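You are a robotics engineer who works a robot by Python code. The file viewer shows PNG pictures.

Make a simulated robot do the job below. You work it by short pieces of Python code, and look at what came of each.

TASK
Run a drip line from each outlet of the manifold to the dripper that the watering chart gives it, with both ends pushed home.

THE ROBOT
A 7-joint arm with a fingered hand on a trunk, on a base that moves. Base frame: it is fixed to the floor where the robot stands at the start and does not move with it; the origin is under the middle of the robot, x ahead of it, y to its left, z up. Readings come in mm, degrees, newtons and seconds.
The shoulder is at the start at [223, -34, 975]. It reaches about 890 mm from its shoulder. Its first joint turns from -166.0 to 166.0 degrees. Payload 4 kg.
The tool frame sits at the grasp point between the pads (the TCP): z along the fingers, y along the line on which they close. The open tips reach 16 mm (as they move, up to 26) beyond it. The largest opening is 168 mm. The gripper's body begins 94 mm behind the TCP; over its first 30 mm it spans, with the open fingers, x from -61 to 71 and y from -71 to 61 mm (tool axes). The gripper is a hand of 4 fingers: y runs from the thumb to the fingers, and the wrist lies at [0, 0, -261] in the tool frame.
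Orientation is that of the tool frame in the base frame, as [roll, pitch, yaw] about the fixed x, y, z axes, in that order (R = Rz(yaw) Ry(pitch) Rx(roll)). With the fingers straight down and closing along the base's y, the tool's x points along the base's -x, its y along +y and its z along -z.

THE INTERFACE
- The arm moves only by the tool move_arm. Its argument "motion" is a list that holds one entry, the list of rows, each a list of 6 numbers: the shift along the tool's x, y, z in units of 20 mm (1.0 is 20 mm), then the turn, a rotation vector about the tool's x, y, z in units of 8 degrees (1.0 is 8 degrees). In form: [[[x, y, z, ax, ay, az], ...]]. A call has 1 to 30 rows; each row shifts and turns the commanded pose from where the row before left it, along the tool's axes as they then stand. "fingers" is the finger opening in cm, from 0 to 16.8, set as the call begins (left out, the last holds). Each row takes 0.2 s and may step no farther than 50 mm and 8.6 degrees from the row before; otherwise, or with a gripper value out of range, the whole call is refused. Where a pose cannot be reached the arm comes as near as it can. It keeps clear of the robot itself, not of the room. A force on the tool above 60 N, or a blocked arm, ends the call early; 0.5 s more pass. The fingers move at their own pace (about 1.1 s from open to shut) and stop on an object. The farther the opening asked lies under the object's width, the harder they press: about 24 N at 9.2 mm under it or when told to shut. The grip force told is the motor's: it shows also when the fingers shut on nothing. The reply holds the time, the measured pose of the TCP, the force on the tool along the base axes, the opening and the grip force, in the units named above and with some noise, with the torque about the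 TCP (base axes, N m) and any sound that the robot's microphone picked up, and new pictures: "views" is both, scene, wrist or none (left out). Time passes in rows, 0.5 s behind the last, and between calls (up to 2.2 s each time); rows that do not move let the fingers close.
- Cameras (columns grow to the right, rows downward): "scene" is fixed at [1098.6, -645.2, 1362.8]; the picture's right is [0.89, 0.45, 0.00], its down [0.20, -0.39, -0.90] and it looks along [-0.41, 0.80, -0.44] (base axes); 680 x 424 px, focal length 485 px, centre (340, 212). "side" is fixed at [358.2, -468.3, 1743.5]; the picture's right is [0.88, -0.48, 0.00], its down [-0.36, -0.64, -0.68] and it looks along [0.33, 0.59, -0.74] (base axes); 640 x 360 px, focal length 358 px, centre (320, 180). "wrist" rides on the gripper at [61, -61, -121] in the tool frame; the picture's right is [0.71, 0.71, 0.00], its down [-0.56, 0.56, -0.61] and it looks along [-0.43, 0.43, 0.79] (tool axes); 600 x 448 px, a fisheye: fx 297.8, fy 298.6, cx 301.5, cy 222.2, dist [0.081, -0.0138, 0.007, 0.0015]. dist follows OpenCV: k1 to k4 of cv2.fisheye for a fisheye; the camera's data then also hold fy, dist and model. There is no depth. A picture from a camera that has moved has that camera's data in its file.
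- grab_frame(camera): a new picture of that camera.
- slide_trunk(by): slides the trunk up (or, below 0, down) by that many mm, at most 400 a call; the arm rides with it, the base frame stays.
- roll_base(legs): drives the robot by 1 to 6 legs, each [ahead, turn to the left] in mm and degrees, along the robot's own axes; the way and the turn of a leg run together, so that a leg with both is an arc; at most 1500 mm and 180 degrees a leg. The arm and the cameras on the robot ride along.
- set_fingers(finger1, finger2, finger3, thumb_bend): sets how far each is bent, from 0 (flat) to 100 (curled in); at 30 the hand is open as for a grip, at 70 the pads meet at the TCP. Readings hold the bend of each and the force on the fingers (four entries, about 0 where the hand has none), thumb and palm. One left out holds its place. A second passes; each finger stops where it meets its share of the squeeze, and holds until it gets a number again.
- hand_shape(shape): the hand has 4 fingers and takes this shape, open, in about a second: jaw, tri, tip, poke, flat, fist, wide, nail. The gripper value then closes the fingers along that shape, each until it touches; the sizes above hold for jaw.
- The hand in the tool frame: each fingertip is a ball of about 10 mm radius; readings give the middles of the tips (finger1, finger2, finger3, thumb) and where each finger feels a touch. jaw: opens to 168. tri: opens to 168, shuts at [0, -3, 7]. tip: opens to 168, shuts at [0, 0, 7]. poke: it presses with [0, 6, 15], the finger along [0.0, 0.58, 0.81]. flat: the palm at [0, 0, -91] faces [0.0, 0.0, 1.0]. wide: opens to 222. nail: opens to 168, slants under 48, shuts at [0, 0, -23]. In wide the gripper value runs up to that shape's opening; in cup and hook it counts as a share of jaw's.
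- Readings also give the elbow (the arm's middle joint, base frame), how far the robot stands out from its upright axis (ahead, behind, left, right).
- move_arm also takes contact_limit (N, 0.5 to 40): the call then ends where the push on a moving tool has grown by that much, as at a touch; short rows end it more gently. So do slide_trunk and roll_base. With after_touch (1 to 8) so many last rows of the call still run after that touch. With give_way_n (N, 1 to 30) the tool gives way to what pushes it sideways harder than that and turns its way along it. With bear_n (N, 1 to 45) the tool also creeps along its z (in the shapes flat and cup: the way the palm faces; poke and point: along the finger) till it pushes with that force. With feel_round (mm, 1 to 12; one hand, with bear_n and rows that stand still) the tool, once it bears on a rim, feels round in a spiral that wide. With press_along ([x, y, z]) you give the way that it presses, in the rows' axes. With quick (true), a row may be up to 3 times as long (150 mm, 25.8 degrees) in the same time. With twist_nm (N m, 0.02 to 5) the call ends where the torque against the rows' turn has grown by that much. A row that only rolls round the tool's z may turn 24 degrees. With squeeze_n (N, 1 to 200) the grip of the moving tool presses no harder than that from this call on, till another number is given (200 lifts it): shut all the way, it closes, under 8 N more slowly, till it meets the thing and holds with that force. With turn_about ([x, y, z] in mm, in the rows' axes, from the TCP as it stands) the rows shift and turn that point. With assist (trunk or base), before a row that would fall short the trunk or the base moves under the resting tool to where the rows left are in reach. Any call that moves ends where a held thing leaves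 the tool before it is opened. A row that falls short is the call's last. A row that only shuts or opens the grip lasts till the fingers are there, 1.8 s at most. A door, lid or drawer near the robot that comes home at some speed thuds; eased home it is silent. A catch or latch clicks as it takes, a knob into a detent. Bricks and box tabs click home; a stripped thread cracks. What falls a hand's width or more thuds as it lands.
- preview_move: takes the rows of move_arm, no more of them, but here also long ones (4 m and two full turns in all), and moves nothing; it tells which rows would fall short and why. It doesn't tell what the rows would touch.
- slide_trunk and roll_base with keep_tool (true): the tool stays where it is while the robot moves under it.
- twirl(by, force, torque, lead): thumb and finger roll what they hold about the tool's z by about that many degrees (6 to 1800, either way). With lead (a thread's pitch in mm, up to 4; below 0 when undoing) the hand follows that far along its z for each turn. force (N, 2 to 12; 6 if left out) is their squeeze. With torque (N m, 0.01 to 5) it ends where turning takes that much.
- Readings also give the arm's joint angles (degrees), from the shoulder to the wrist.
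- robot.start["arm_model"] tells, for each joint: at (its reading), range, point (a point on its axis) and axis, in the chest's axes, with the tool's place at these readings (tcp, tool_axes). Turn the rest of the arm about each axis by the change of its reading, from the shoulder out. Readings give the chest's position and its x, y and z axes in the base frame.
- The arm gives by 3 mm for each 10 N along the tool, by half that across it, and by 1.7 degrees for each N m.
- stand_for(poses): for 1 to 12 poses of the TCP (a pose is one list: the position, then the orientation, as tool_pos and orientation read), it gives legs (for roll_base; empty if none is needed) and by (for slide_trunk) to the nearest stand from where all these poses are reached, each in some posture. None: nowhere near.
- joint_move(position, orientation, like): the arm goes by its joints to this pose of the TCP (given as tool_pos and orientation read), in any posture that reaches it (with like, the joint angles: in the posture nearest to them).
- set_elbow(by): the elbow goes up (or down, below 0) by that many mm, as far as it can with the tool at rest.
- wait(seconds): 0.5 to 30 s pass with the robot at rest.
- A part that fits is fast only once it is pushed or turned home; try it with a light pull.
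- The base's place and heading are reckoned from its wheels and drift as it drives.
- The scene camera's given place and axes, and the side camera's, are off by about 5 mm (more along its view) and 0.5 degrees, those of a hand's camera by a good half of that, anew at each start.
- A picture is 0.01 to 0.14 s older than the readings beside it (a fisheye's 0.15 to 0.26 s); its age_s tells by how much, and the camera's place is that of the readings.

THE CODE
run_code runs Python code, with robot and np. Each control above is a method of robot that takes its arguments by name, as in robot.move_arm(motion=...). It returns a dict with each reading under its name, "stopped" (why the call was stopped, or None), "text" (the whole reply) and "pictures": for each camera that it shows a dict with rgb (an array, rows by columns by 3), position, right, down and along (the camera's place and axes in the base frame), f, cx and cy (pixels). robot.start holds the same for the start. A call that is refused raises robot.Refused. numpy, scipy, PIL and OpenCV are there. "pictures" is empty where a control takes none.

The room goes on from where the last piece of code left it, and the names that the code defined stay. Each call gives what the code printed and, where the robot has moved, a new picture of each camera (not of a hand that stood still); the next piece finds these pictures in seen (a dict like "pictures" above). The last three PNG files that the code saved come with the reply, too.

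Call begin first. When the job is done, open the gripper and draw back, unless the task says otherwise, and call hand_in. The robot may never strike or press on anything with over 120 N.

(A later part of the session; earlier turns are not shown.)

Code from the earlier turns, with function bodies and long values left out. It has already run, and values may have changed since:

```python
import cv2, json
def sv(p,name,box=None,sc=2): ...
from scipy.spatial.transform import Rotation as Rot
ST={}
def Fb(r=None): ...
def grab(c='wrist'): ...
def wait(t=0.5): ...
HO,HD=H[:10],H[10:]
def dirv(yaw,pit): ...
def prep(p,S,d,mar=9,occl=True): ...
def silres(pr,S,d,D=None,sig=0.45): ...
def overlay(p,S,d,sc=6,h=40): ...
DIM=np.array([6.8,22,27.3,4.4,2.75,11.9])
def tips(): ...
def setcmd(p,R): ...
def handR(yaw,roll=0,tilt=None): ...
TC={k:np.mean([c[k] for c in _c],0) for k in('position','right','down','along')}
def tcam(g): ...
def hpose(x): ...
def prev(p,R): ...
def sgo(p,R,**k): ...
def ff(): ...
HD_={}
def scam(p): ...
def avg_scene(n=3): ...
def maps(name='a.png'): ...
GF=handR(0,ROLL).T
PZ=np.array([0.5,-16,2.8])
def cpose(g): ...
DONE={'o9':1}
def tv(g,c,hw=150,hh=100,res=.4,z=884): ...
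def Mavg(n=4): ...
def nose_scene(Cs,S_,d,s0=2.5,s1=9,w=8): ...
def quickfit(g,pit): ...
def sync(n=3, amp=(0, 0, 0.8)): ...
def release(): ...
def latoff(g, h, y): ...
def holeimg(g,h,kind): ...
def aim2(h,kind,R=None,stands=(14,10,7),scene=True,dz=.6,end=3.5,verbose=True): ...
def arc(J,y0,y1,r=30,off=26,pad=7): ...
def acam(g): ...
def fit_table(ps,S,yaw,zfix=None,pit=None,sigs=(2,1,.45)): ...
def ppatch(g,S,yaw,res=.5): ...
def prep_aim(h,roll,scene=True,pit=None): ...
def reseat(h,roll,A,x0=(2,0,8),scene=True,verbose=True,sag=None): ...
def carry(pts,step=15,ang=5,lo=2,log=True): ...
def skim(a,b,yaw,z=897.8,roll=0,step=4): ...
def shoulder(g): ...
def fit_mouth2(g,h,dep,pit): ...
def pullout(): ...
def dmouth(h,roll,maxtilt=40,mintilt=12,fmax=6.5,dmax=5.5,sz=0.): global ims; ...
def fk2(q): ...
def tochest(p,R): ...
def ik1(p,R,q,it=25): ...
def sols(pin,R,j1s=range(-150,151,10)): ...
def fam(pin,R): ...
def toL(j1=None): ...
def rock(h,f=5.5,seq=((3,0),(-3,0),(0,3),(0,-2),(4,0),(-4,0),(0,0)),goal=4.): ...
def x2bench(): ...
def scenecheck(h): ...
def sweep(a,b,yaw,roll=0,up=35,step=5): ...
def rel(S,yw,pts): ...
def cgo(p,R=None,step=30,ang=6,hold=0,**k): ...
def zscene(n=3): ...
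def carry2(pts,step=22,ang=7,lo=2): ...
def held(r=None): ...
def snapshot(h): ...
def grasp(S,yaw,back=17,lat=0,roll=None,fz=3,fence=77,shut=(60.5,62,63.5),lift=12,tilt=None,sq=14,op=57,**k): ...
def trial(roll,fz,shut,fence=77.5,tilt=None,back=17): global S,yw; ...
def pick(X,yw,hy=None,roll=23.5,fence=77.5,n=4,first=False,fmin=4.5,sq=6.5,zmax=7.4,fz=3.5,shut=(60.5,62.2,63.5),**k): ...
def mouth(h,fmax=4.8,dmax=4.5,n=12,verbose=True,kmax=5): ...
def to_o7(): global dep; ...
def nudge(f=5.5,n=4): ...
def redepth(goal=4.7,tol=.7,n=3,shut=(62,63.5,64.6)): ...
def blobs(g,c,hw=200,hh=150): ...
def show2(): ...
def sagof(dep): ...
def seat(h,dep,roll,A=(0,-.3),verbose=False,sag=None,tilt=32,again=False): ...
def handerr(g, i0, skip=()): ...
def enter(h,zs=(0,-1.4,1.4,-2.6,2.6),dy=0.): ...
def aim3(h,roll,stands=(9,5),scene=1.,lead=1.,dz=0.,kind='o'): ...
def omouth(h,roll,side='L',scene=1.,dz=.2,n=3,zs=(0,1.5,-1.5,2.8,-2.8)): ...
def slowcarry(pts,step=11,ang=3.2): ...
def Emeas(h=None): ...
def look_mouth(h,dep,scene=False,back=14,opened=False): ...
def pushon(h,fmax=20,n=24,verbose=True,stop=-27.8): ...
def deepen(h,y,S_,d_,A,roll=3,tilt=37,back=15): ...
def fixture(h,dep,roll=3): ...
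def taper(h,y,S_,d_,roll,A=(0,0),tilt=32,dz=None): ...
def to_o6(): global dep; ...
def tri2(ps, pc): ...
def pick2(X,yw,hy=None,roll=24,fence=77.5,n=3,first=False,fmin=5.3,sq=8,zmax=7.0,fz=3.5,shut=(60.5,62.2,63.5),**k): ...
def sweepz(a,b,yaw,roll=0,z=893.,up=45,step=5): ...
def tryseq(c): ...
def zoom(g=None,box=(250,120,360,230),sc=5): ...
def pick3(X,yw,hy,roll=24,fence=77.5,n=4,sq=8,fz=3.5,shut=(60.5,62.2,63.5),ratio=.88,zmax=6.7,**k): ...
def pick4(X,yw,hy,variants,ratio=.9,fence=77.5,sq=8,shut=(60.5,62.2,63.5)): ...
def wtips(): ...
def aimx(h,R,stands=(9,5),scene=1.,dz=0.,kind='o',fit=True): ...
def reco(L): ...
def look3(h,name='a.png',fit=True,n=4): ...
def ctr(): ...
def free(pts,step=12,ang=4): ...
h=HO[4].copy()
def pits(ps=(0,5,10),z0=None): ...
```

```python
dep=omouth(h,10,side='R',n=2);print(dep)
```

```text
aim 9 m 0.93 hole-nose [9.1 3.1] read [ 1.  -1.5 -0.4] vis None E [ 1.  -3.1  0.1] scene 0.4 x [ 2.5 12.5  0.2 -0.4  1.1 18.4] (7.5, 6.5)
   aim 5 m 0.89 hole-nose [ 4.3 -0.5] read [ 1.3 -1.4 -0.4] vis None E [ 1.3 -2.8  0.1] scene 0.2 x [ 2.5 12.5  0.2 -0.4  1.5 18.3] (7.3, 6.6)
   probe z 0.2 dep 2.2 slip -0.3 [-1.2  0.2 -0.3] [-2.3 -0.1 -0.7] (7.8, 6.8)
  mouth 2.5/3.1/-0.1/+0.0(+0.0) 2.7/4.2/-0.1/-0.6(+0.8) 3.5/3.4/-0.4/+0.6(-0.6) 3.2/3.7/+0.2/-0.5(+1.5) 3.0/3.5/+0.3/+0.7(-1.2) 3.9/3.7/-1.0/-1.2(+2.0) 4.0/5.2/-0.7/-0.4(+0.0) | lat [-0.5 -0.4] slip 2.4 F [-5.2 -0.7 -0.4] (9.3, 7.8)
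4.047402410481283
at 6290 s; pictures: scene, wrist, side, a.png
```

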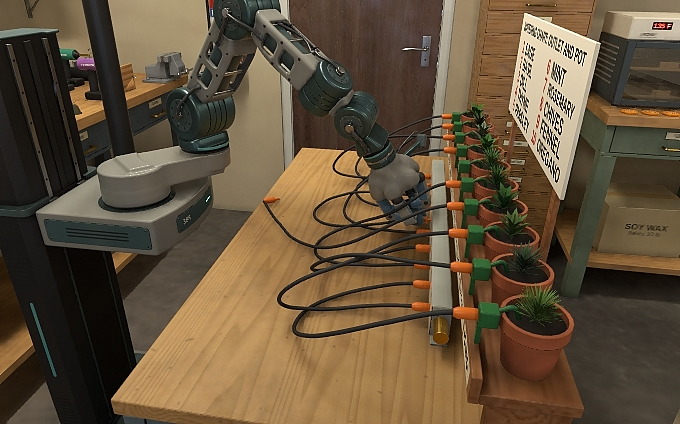

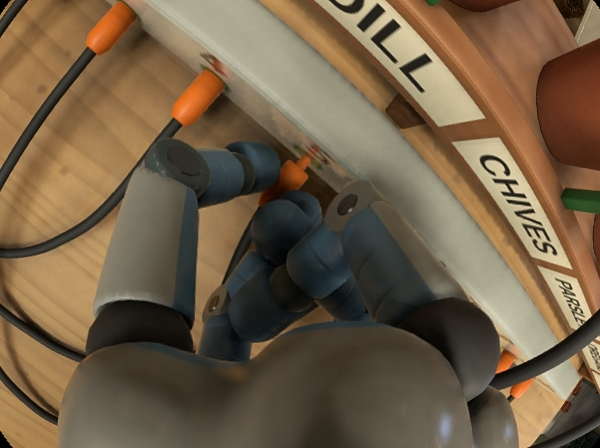

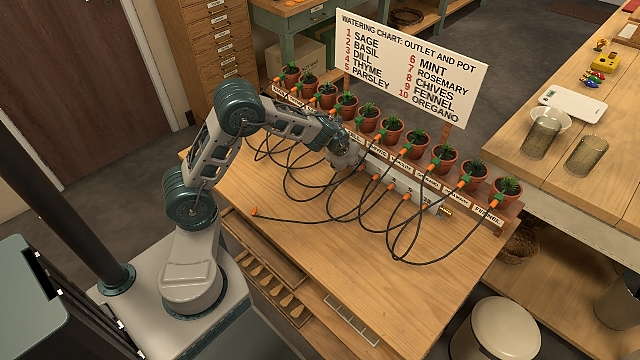

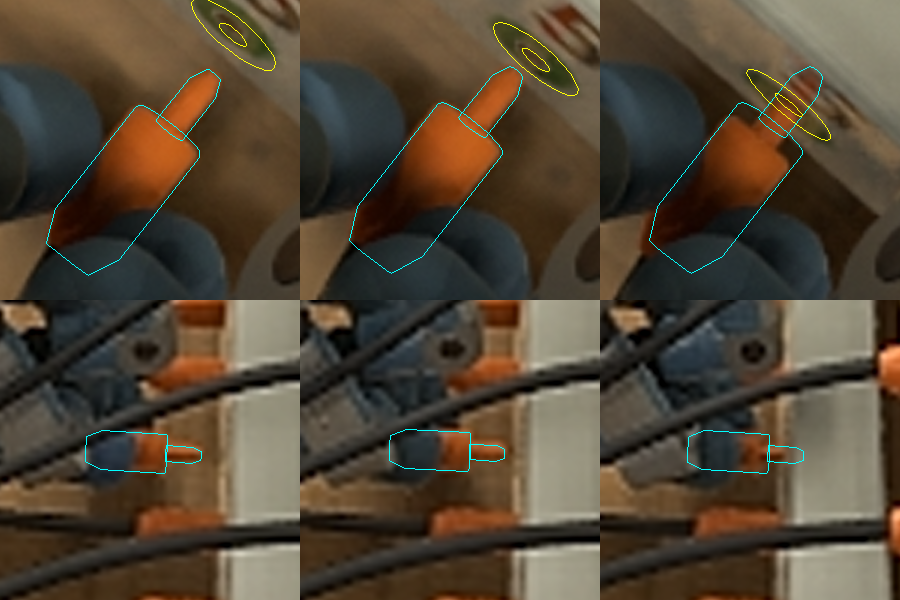

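```python
HD_['x'][5]=shoulder(grab());print(HD_['x'],ST['r']['touch'][2:])
dep=mouth(h,fmax=6.2,dmax=5.4,kmax=5,n=6);print(dep,ST['r']['touch'][2:])
g=grab();yy,S_,d_,ims=fit_mouth2(g,h,dep,2.);print(yy);sv(np.hstack([ims[0],cv2.resize(zoom(g),ims[0].shape[:2])]),'a.png',None,1)
```

```text
[ 2.5 12.5  0.2 -0.4  1.5 15.9] [[2.1, -6.0, 2.8], [-0.1, -17.6, 6.0]]
  mouth 4.3/5.1/+0.1/-0.1(+0.8) 4.4/5.5/-1.0/+2.1(-0.6) 5.0/4.7/+0.3/-0.8(+1.5) 5.5/5.6/+1.6/+2.2(-1.2) | lat [-1.  -0.2] slip 0.2 F [-5.7 -0.2 -0.1] (8.6, 8.1)
5.491621078112715 [[0.8, -5.9, 1.6], [-0.3, -17.9, 5.5]]
[ 6.   0.7  2.  -2.7 -0.5]
at 6293 s; pictures: scene, wrist, side, a.png
```

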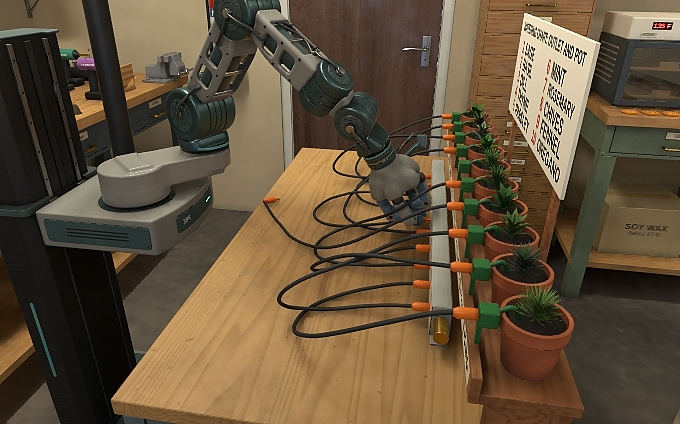

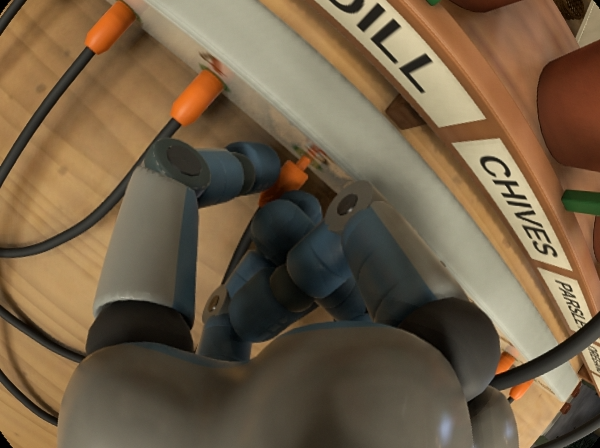

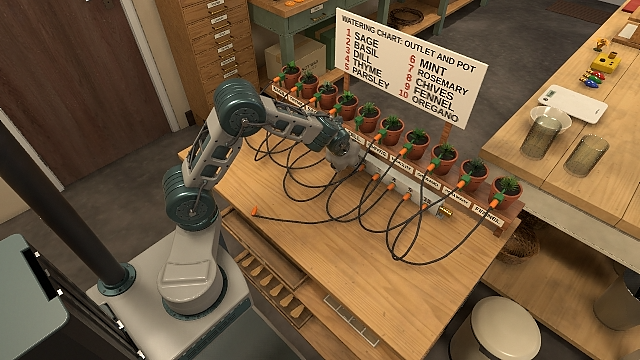

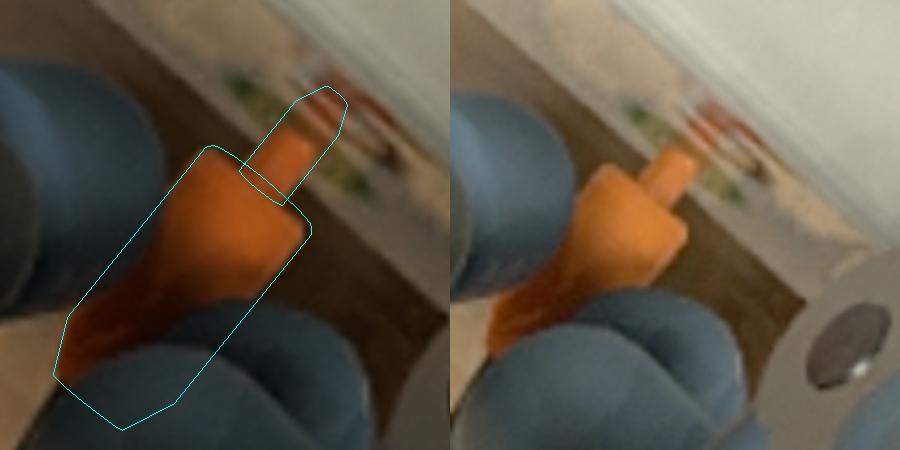

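```python
y,S_,d_=look_mouth(h,5.3,back=9);show2()
y[2]=2.5;d_=dirv(y[1],y[2]);S_=h+(y[0]-DIM[5])*d_
if y[0]>3.5:
    ok=deepen(h,y,S_,d_,(0,0),roll=5,back=16.5);M=Mavg(3);print('deep',ok,ff(),Fb(),M,ST['r']['bend'])
sv(zoom(),'b.png',None,1)
```

```text
in mouth [5.2 1.1 4.1 0.2 0.2] E [ 2.  -2.  -0.2]
   touch [  0.1  -6.8   0.1   0.5 -20.1   7.2] (7.5, 8.8) [-1.9  2.3  2. ]
   nudged [-6.1  1.4  2.8]
   touch [  1.1  -7.   -4.4   2.1 -20.1   2.9] (11.7, 12.5) [-0.2  1.2 -0. ]
   nudged [-4.9  1.   0.1]
   touch [ -0.2  -7.   -2.9   2.2 -19.8   5.3] (11.5, 12.0) [-2.4  1.1  0.3]
deep True (11.5, 12.0) [-2.1  1.2  0.4] [  0.3  -6.7  -2.3   1.7 -20.2   5.1] [100.0, 87.0, 77.0, 63.0]
at 6334 s; pictures: scene, wrist, side, a.png, b.png
```

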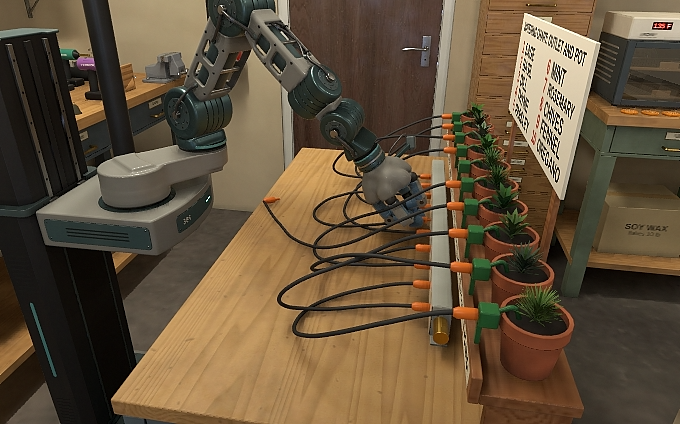

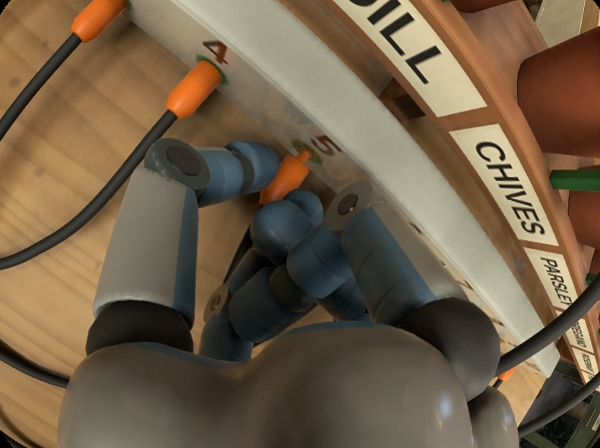

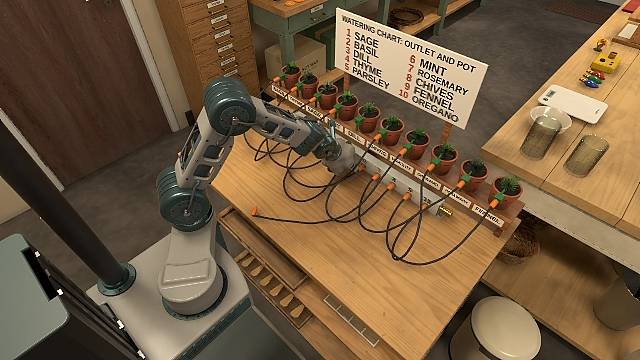

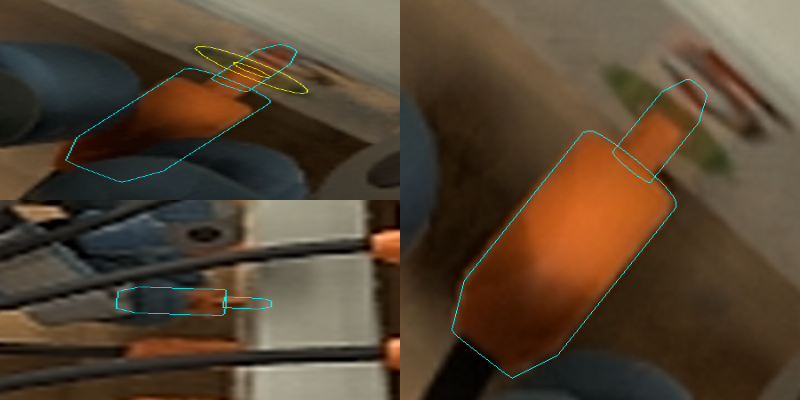

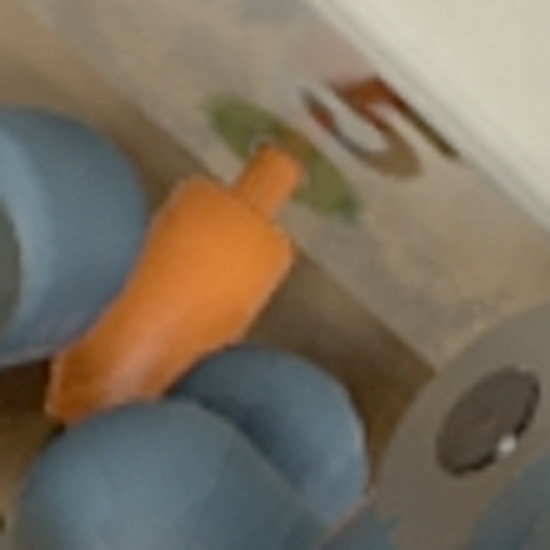

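```python
pullout();hd=HD[4].copy();print(hd)
carry2([([835,8,920],0,6,35),([832,16,980],0,6,33),([860,9,1019],0,6,32),([890,hd[1],1019],0,6,32)],step=13,ang=4);print(ff(),Fb(),ST['r']['touch'][2:])
XS=pits((-2,4,10),z0=3.5)
```

```text
out [ 2.  12.9  4.9  2.4 -2.  17.2] (12.0, 11.6)
[ 947.5    5.5 1017.7]
(11.9, 11.5) [-0.1  0.2  0.1] [[1.4, -6.4, -1.6], [2.1, -20.0, 4.7]]
q [ 2.1 12.6  4.9]
[ 2.1 12.6  3.5  3.1 -2.  17.2] world [ 1.9 -0.6] scene -0.0 rms 0.186
[ 2.1 12.5  3.5  3.   4.  17.1] world [3.6 5.1] scene -2.6 rms 0.189
[ 2.1 12.6  3.5  2.2 10.  17.2] world [ 4.6 11.1] scene -5.0 rms 0.202
at 6341 s; pictures: scene, wrist, side, a.png
```

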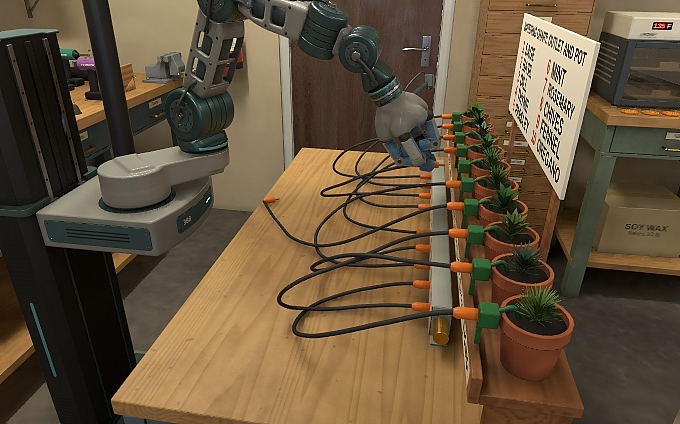

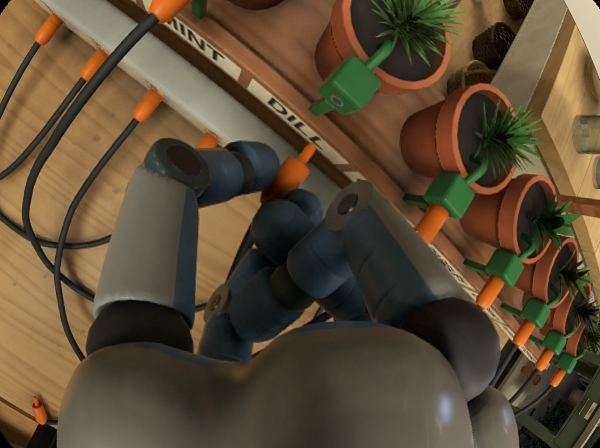

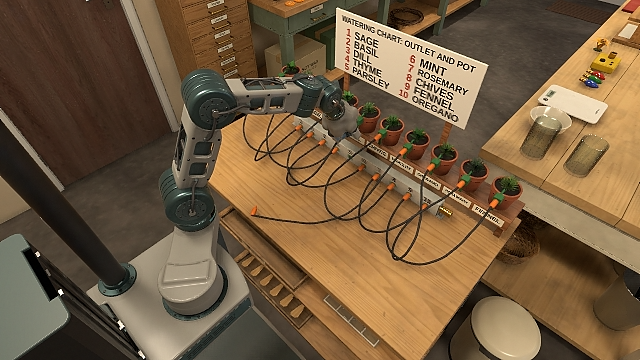

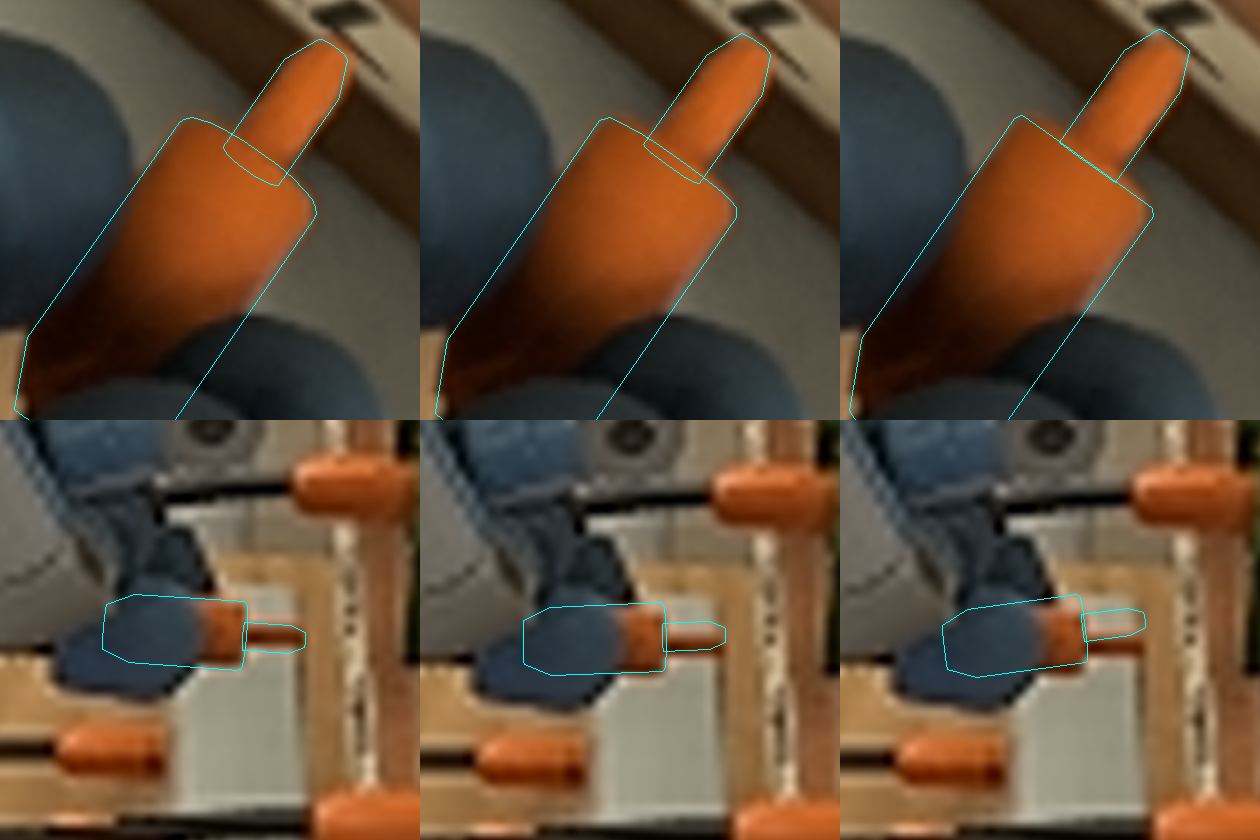

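```python
HD_['x']=XS[0].copy();h=hd;dep=dmouth(h,6,dmax=7);print(dep);sv(np.hstack(ims),'a.png',None,1)
```

```text
x [ 2.2 12.4  5.   3.9 -5.7 16.9] tilt 36.7 every row is in reach
  tip [-12.5   0.2  -0.9] [-0.5  0.1] pit -5.9 hole 0.47 [-0.   1.2] (12.0, 11.6) [  1.1 -13.6   1.5]
  tip [-4.5 -0.9  1.7] [-2.9  2.5] pit -4.2 hole 0.42 [-1.5  0.3] (12.0, 11.7) [  1.8 -13.1   1.1]
  tip [-2.1 -0.6  0.4] [-3.1  2.5] pit -4.3 hole 0.17 [ 0.1 -1.2] (12.0, 11.6) [  1.5 -13.2   1.5]
  mouth 1.8/-0.1/-0.1/+0.0(+0.0) 2.8/0.8/-0.3/-0.2(+0.0) 2.9/2.0/+0.5/-0.1(+0.0) 3.7/2.1/+0.3/-1.2(+0.0) 3.7/2.9/+0.6/-0.1(+0.0) 4.0/3.4/+0.7/-1.1(+0.0) 6.7/5.6/+0.8/-0.9(+0.8) 3.8/5.6/+0.8/-0.7(-0.6) 6.6/5.7/+1.3/-1.3(+1.5) 7.5/6.1/+1.2/+1.7(-1.2) | lat [1.2 0.3] slip -1.1 F [-5.2  0.7  0.4] (11.6, 11.4)
7.5185573219503254
at 6353 s; pictures: scene, wrist, side, a.png
```

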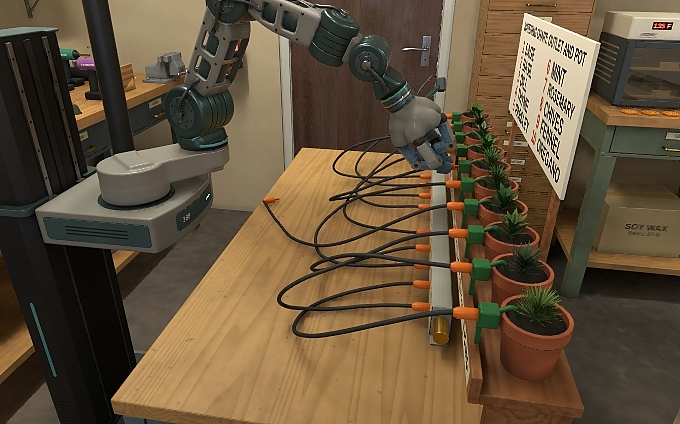

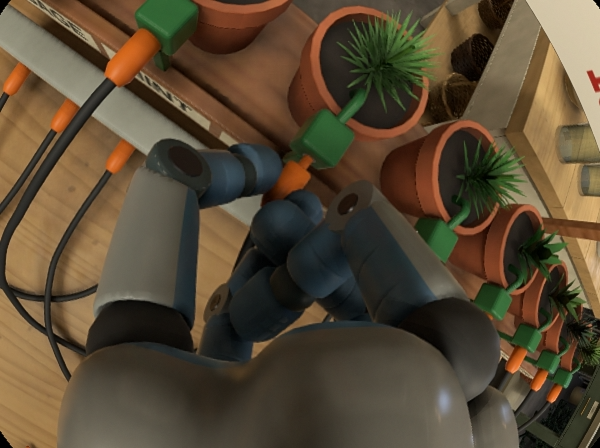

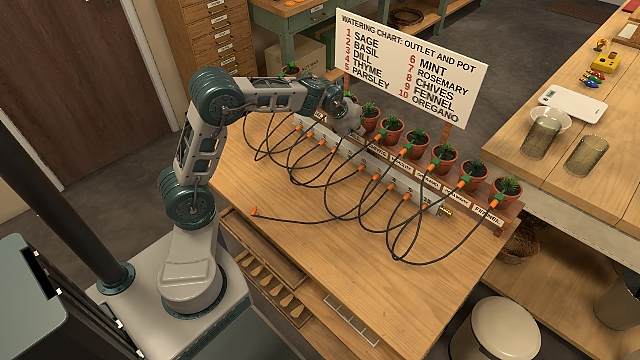

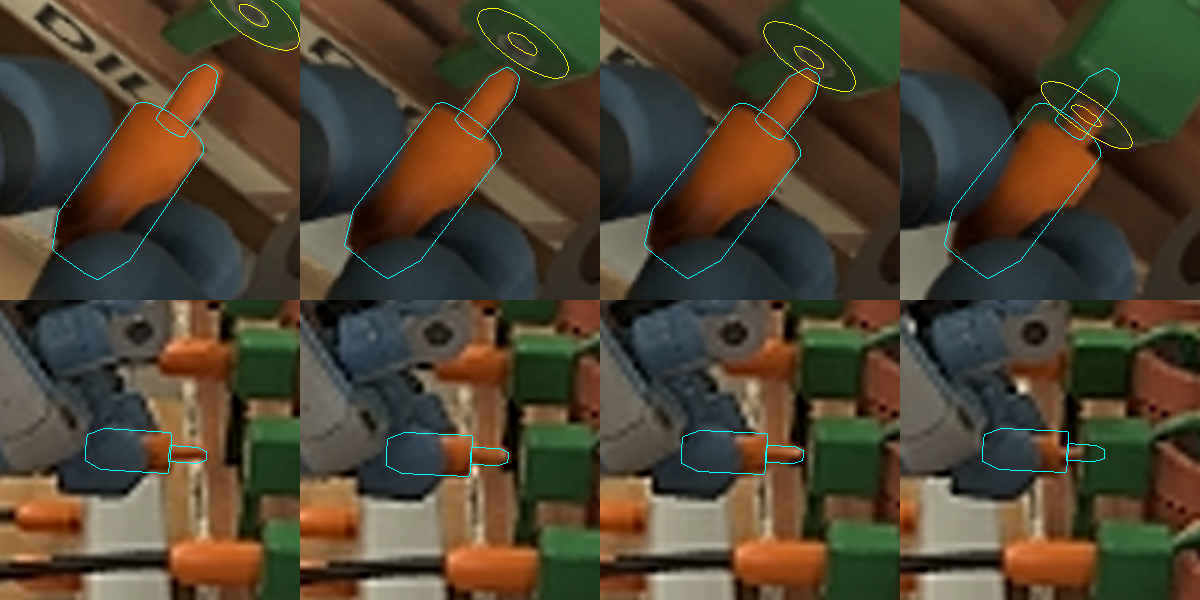

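```python
def depview(h,pit=1.,dep=5):
    g=grab();yy,S_,d_,ims=fit_mouth2(g,h,dep,pit);print(yy,Fb(),ff(),ST['r']['touch'][2:],'ctr',ctr()-h);sv(np.hstack([ims[0],cv2.resize(zoom(g),ims[0].shape[:2])]),'a.png',None,1.3);return yy
yy=depview(h)
```

```text
[6.1 1.9 1.  0.7 0.2] [-5.2  0.7  0.4] (11.6, 11.4) [[2.0, -6.4, -1.4], [0.5, -18.6, 4.3]] ctr [-21.5   2.2   0. ]
at 6353 s; pictures: a.png
```

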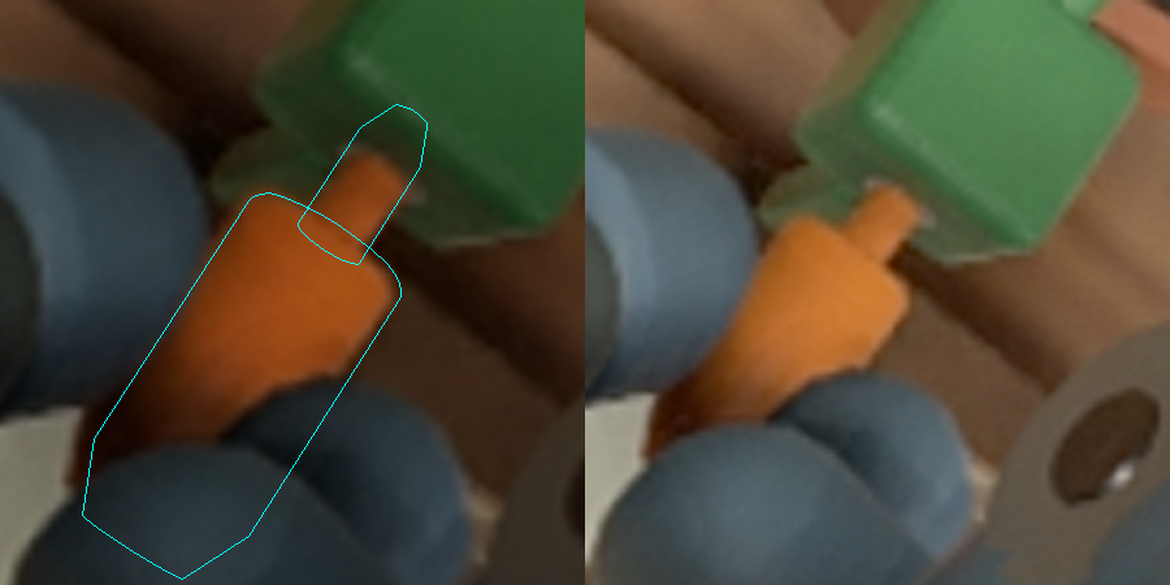

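```python
c=ST['cp']+[0,-.4,0]
for i in range(3):
    F=Fb();c[0]+=.8 if F[0]>-6.8 else .1;r=cgo(c+[0,(.3,-.3,0)[i],(.4,-.3,.2)[i]],step=3,hold=3);print(Fb(),ff())
yy=depview(h)
L=seat(h,min(yy[0],6),6);show2()
```

```text
[-6.2  1.2 -0.3] (11.2, 11.6)
[-7.8  1.5  1.2] (11.3, 11.5)
[-8.3  1.2  0.1] (12.0, 11.5)
[13.   0.4  1.   1.4  0.4] [-8.3  1.2  0.1] (12.0, 11.5) [[0.6, -6.3, -1.8], [1.7, -17.8, 4.0]] ctr [-21.3   2.1   0. ]
  in mouth [ 6.4 -0.6  2.7 -0.2 -0. ] E [ 1.4 -2.4  0.1]
  gripped dz -2.3 [-3.7  1.7  0.8] (2.2, 7.3) [  3.6  -4.5   2.7   4.5 -11.4   7.7] tz 0.344631084330462
  gripped dz -3.7 [-1.9  0.8 -0.2] (7.3, 6.0) [  5.2  -4.6   4.    4.6 -10.6   5.8] tz 1.6157271616016764
  level 1.5 [-3.8 -0.4  0.1] (5.2, 5.9) [[5.2, -5.4, -0.5], [4.8, -11.8, 4.8]]
  end: at [-30.5   0.4  -3.5] F [-20.9  -0.2  -0.3] steps 12 from -36.8 touch [[4.1, -5.7, -2.3], [4.1, -12.2, 3.2]] (12.5, 14.1)
at 6390 s; pictures: scene, wrist, side, a.png
```

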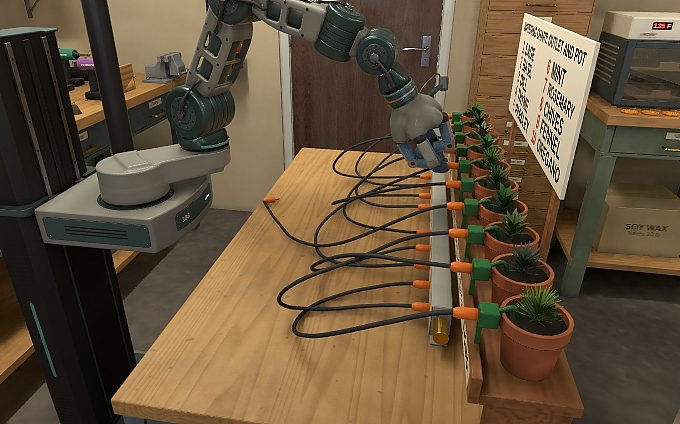

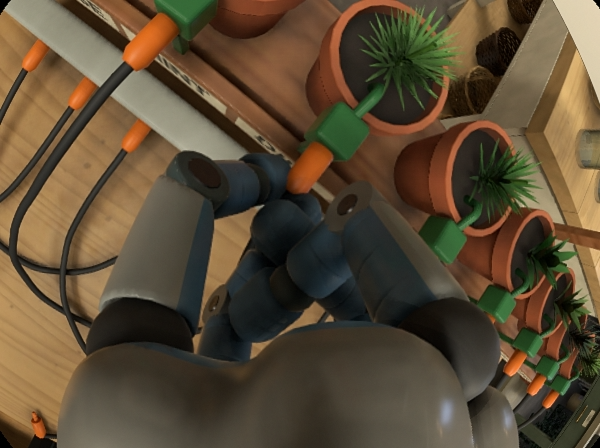

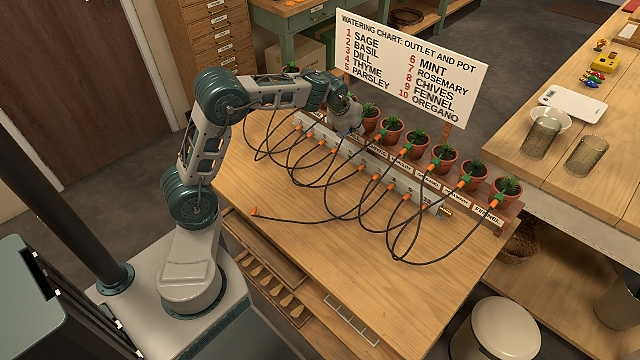

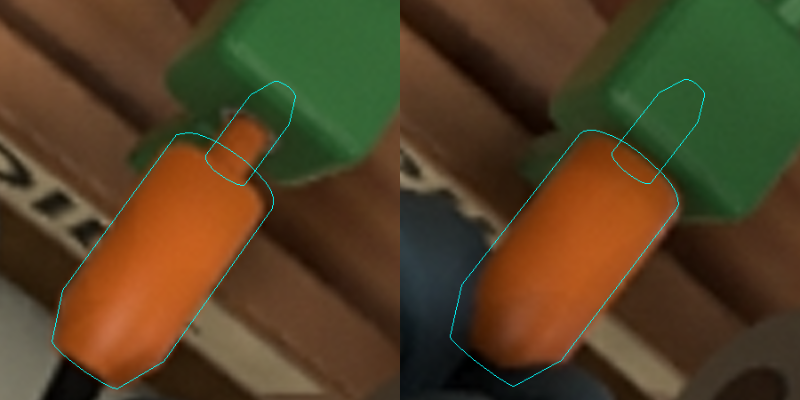

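```python
DONE['d5']=True;release()
free([([880,5,1060],0,8,30),([820,20,1110],5,12,25)],step=18)
sgo([740,100,1130],handR(10,15)); sgo([760,420,1130],handR(10,15)); Cs,Ss=maps('a.png')
Cs=scam(avg_scene(4));sv(np.hstack([overlay(Cs,q,dirv(0,0),8,20) for q in (HD[3],HD[4],HD[5],HO[2])]),'b.png',None,1)
```

```text
f [880, 5, 1060] [-0.4  0.   1. ] [0.0, 0.1, 0.0, 0.0, 0.0, 0.1] None
  f [820, 20, 1110] [ 0.2  0.4 -0.5] [0.1, 0.0, 0.0, 0.0, 0.1, 0.1] None
at 6402 s; pictures: scene, wrist, side, a.png, b.png
```

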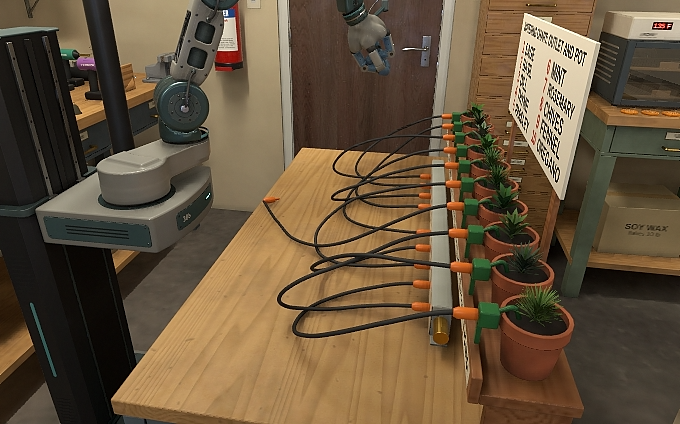

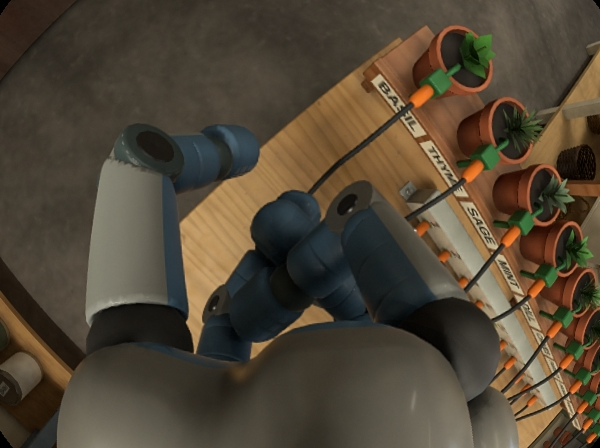

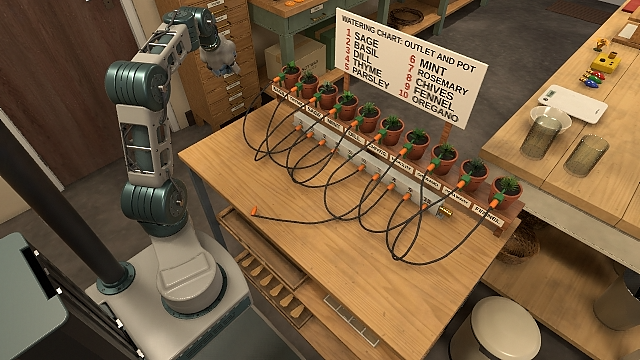

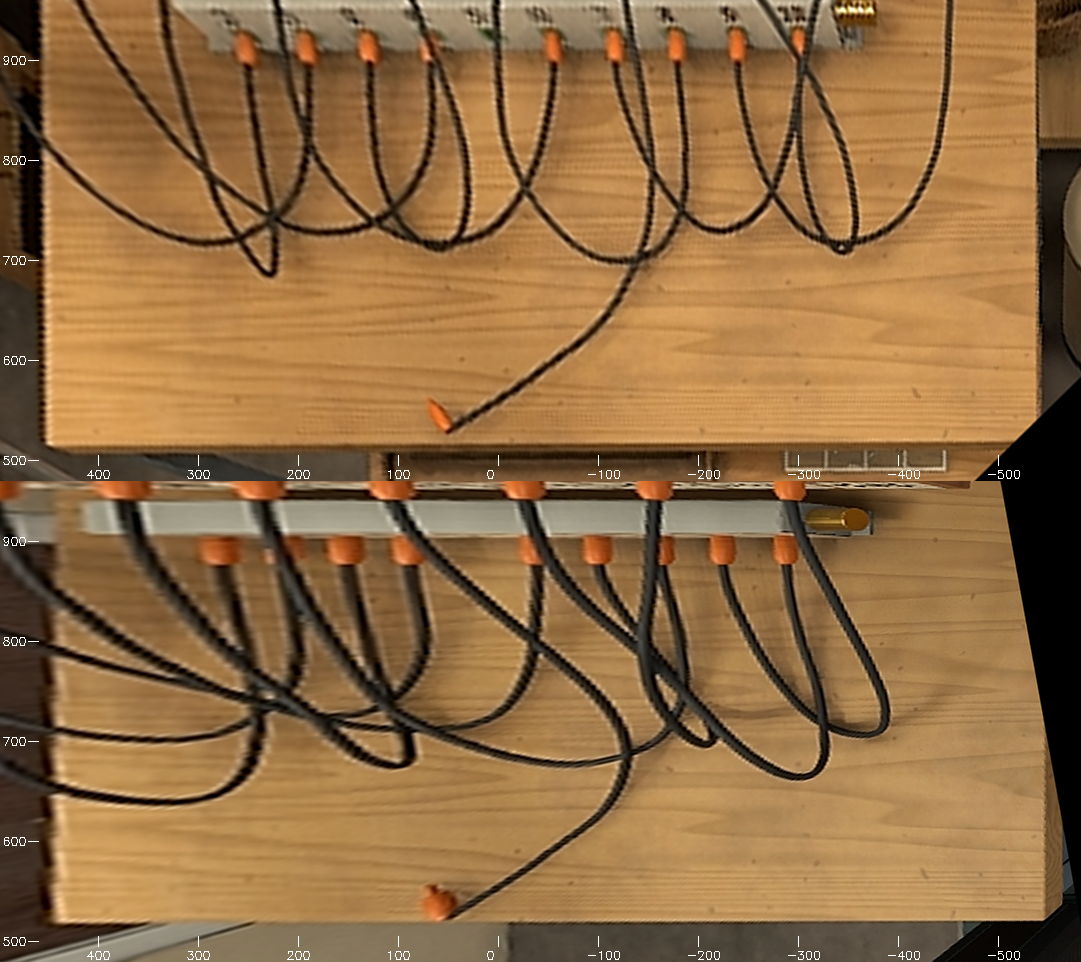

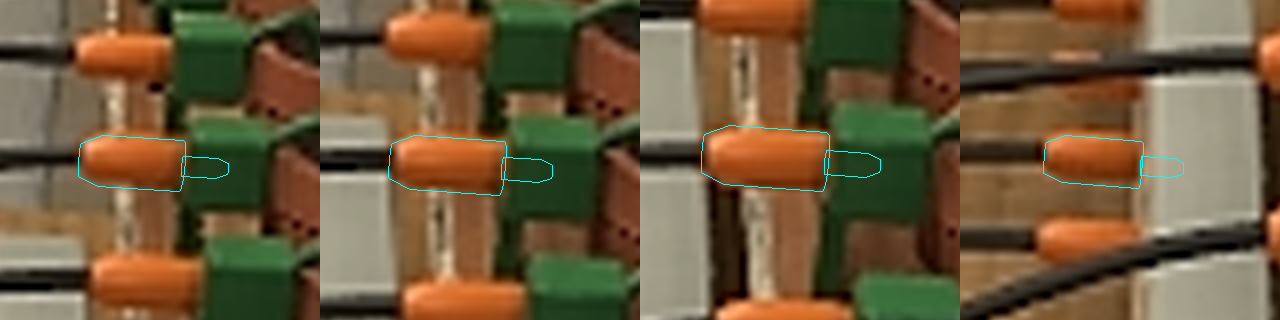

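```python
for p_,y_,r_ in [([550,0,897],65,-10),([550,0,897],80,-10),([550,0,897],95,-10),([630,20,897],70,-10),([600,40,887],70,24),([600,40,887],55,24),([600,40,887],85,24),([620,40,887],40,24),([545,55,887],30,24),([560,0,990],70,10),([640,-40,887],40,24)]:
    R=handR(y_,r_);a,b=fam(np.array(p_,float),R);print(p_,y_,round(a[0],1),round(b[0],1),b[1])
print(ST['r']['joint angles'])
```

```text
[550, 0, 897] 65 8.6 2.7 [-60.  131.4   7.2 144.3 -36.   38.9 -27.6]
[550, 0, 897] 80 15.7 8.9 [-60.  126.1  12.1 137.  -35.9  45.8 -34.9]
[550, 0, 897] 95 19.6 14.6 [-60.  120.4  16.2 130.4 -35.1  52.3 -42.4]
[630, 20, 897] 70 21.0 14.9 [-70.  120.1  19.5 125.8 -38.7  35.3  -9. ]
[600, 40, 887] 70 36.6 30.8 [-60.  104.2  35.4 108.9 -43.5  62.3  17.7]
[600, 40, 887] 55 31.5 24.7 [-60.  110.3  31.  117.3 -42.8  54.2  22.7]
[600, 40, 887] 85 35.2 37.0 [-60.   98.   38.8 101.9 -42.9  69.6  11.2]
[620, 40, 887] 40 28.3 21.6 [-60.  113.4  28.4 122.7 -43.4  45.2  31.4]
[545, 55, 887] 30 11.3 2.4 [-60.  128.4  15.9 144.6 -36.6  40.9  18.4]
[560, 0, 990] 70 31.9 22.7 [-50.  112.3   5.9 123.8 -53.6  69.9   9.3]
[640, -40, 887] 40 35.2 28.5 [-40.  101.3  30.5 118.5 -43.4  51.4  26. ]
[-73.5, 40.6, 15.2, 79.9, 0.1, 51.7, 117.8]
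at 6402 s; pictures: none, as the robot has not moved
```

```python
sgo([740,100,1130],handR(10,15));sgo([650,20,1090],handR(50,12));sgo([575,-30,985],handR(80,10))
wait(.5);g=grab();sv(tv(g,[590,10],130,90,.35),'a.png',None,1.2);print(blobs(g,[570,40],80,60),ST['r']['joint angles'])
```

```text
[(array([547.4,  60.9]), np.float64(31.355000819040598), np.int32(1398))] [1.1, 51.1, -12.7, 144.4, -49.3, 68.6, 4.9]
at 6408 s; pictures: scene, wrist, side, a.png
```

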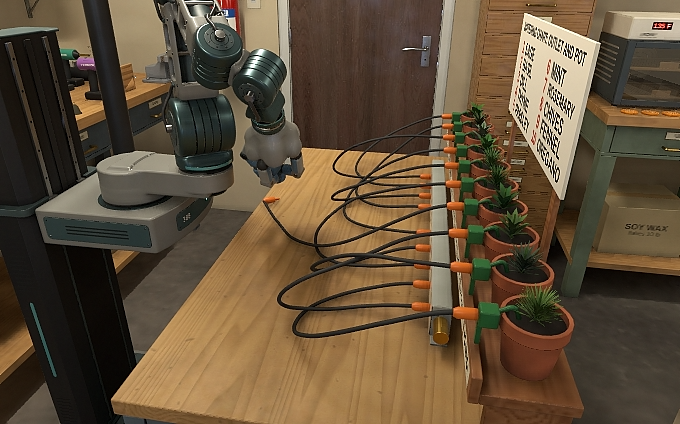

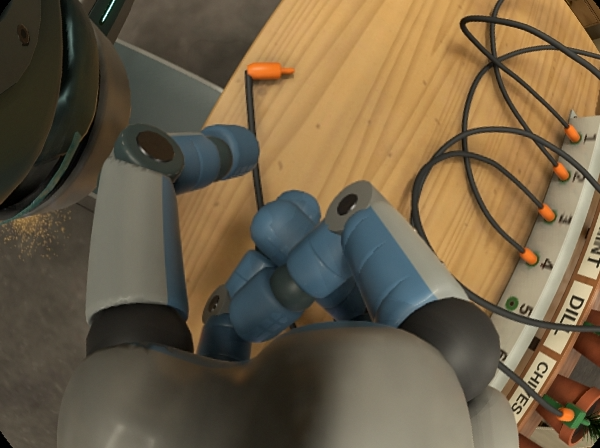

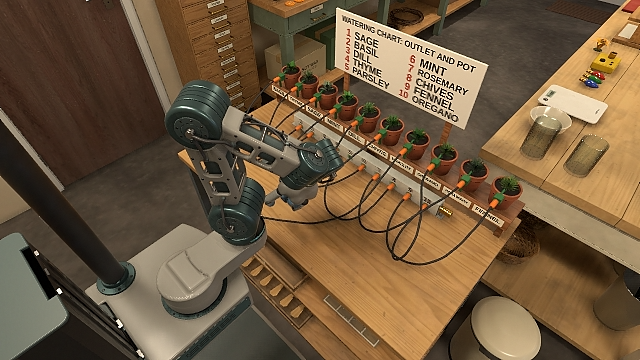

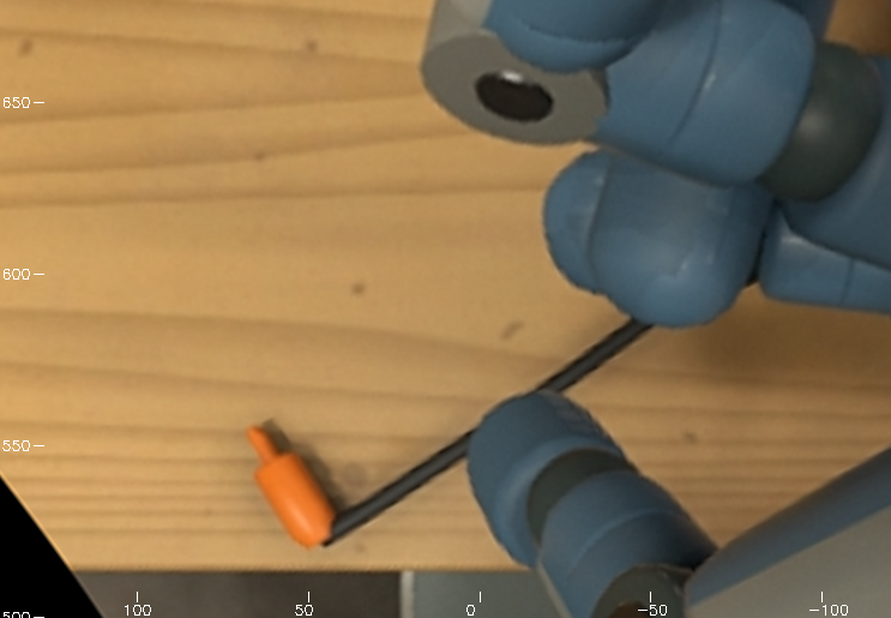

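```python
R=handR(85,-10);t=tips()[3]
for q in ([527,5,935],[527,5,893],[598,5,893]): print(prev(np.array(q,float)-R@t+R@PZ,R)[:60])
sweepz([527,5],[[560,8],[596,5]],85,roll=-10,z=892.5,up=45,step=5)
sgo([600,-20,985],handR(80,10));wait(.5);g=grab();sv(tv(g,[600,30],130,90,.35),'a.png',None,1.2);print(blobs(g,[600,70],80,70),ST['r']['joint angles'])
```

```text
every row is in reach
every row is in reach
every row is in reach
STOPPED stopped in row 3: the arm was blocked (arm near the robot's body); the commanded pose is now the measured one
STOPPED stopped in row 2: the arm was blocked (arm near the robot's body); the commanded pose is now the measured one
thumb [540.4  -9.1 946.4] 939.9 True
Traceback (most recent call last):
  File "code434", line 3, in <module>
    sweepz([527,5],[[560,8],[596,5]],85,roll=-10,z=892.5,up=45,step=5)
    ~~~~~~^^^^^^^^^^^^^^^^^^^^^^^^^^^^^^^^^^^^^^^^^^^^^^^^^^^^^^^^^^^^
  File "code334", line 9, in sweepz
    if 'held thing' not in r['stopped']: raise Exception(r['stopped'])
                                         ^^^^^^^^^^^^^^^^^^^^^^^^^^^^^
Exception: stopped in row 5: the arm was blocked (arm near the robot's body); the commanded pose is now the measured one
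at 6416 s; pictures: scene, wrist, side
```

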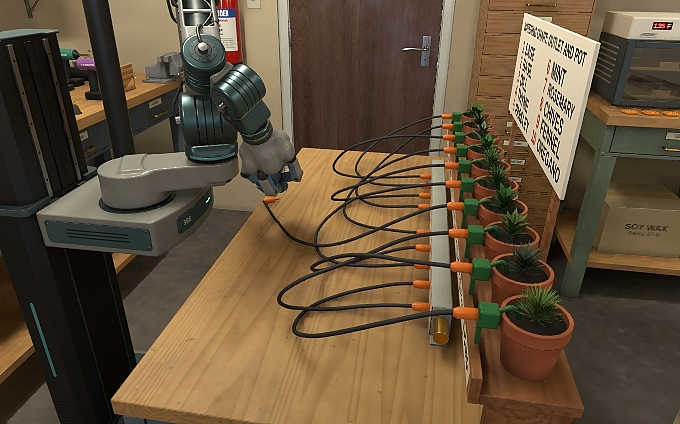

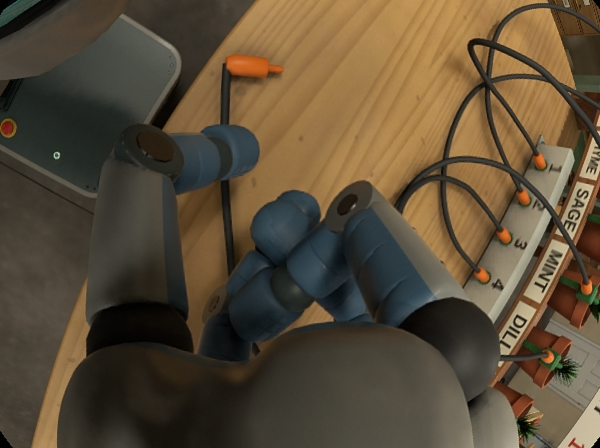

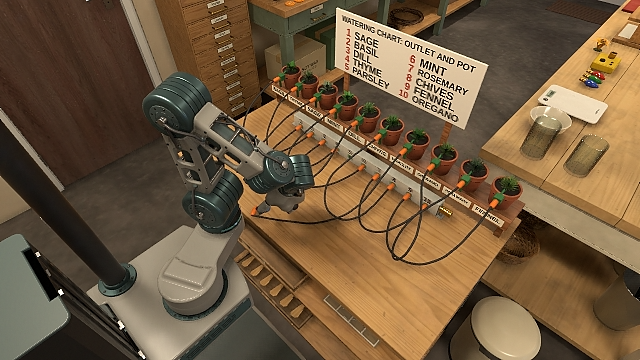

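```python
print(ST['r']['text'][:900])
setcmd(ST['p'],ST['R'])
r=cgo(ST['cp']+[45,0,40],handR(75,5),step=10,ang=3);print(r['stopped'],r['joint angles'],Fb())
t=tips()[3]
for a_,y_ in [([527,5],-60),([527,5],-75),([527,5],-90),([527,5],-110),([558,-45],-60),([558,-45],-80),([558,-45],-100),([558,-45],70),([558,-45],90),([558,-45],110),([527,5],110),([527,5],130)]:
    R=handR(y_,-10);p_=np.r_[a_,893]-R@t+R@PZ;a,b=fam(p_,R);print(a_,y_,round(a[0],1),round(b[0],1),b[1],'cam',(p_-R@PZ+R@TC['position']).round(0))
```

```text
time: 6416.5
tool_pos: [566.9, 159.4, 952.1]
orientation: [174.5, -30.1, 103.4]
contact_force: [-0.9, 0.1, -0.2]
moment: [0.0, -0.02, -0.02]
gripper_width: 60.1
grip_force: 0.1
shape: fingers
bend: [100.0, 87.0, 77.0, 56.0]
finger forces: [0.0, 0.0, 0.1, 0.1, 0.0, 0.0]
fingertips: [[-23.7, 0.2, -52.9], [0.4, -12.6, -25.6], [3.0, 0.6, -3.8], [0.4, -39.3, 7.0]]
joint angles: [-25.8, 90.7, -9.4, 146.1, -42.1, 60.8, -25.0]
elbow: [392.7, 148.1, 1348.5]
joints allow a turn about the tool's z of: [190.0, -140.0]
trunk travel left (down, up): [-566.0, 24.0]
robot x, y, heading: [220.1, 6.3, 17.4]
stands out: [428.0, 258.0, 267.0, 267.0]
chest position: [221.9, 10.0, 1082.2]
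chest axes: [[0.9527, 0.3041, 0.0001], [-0.3041, 0.9527, -0.0003], [-0.0001, 0.0002, 1.0]]
stops so far: 4
stopped in row 5: the arm was blocked (arm near the robot's body); the commanded pose is now the measured one
None [-26.5, 80.6, -2.0, 131.6, -52.3, 64.1, 8.5] [0.  0.  0.3]
[527, 5] -60 -16.6 19.2 [-130.   112.9   17.4  127.8   37.6   31.5  144.3] cam [ 561.   35. 1029.]
[527, 5] -75 -19.7 17.9 [-130.   111.8   23.5  118.4   41.3   42.3  154.1] cam [ 568.   25. 1029.]
[527, 5] -90 -26.4 10.1 [-130.   112.5   29.8  108.    44.8   52.7  161.9] cam [ 572.   14. 1029.]
[527, 5] -110 -51.5 2.9 [-130.   114.9   38.7   92.8   51.1   66.1  169.1] cam [ 572.   -2. 1029.]
[558, -45] -60 -9.9 18.7 [-120.   116.3   17.7  126.9   34.9   25.6  133.8] cam [ 592.  -15. 1029.]
[558, -45] -80 -14.3 23.4 [-110.   105.2   21.3  121.9   39.7   37.   148.6] cam [ 600.  -29. 1029.]
[558, -45] -100 -15.0 14.9 [-120.   113.3   34.7   99.8   48.1   54.6  157.1] cam [ 604.  -44. 1029.]
[558, -45] 70 17.1 12.8 [-50.  122.2  14.3 132.8 -37.8  45.4 -29.4] cam [ 513.  -38. 1029.]
[558, -45] 90 28.1 20.5 [-50.  114.5  19.2 124.8 -37.5  54.  -38.9] cam [ 513.  -54. 1029.]
[558, -45] 110 34.8 28.1 [-50.  106.3  22.5 118.9 -35.   61.7 -50.2] cam [ 519.  -69. 1029.]
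[527, 5] 110 27.4 20.3 [-60.  113.5  17.6 126.7 -33.7  58.  -49.8] cam [ 488.  -19. 1029.]
[527, 5] 130 34.4 21.8 [-70.  113.2  24.6 115.  -32.4  66.1 -58. ] cam [ 498.  -30. 1029.]
at 6418 s; pictures: scene, wrist, side
```

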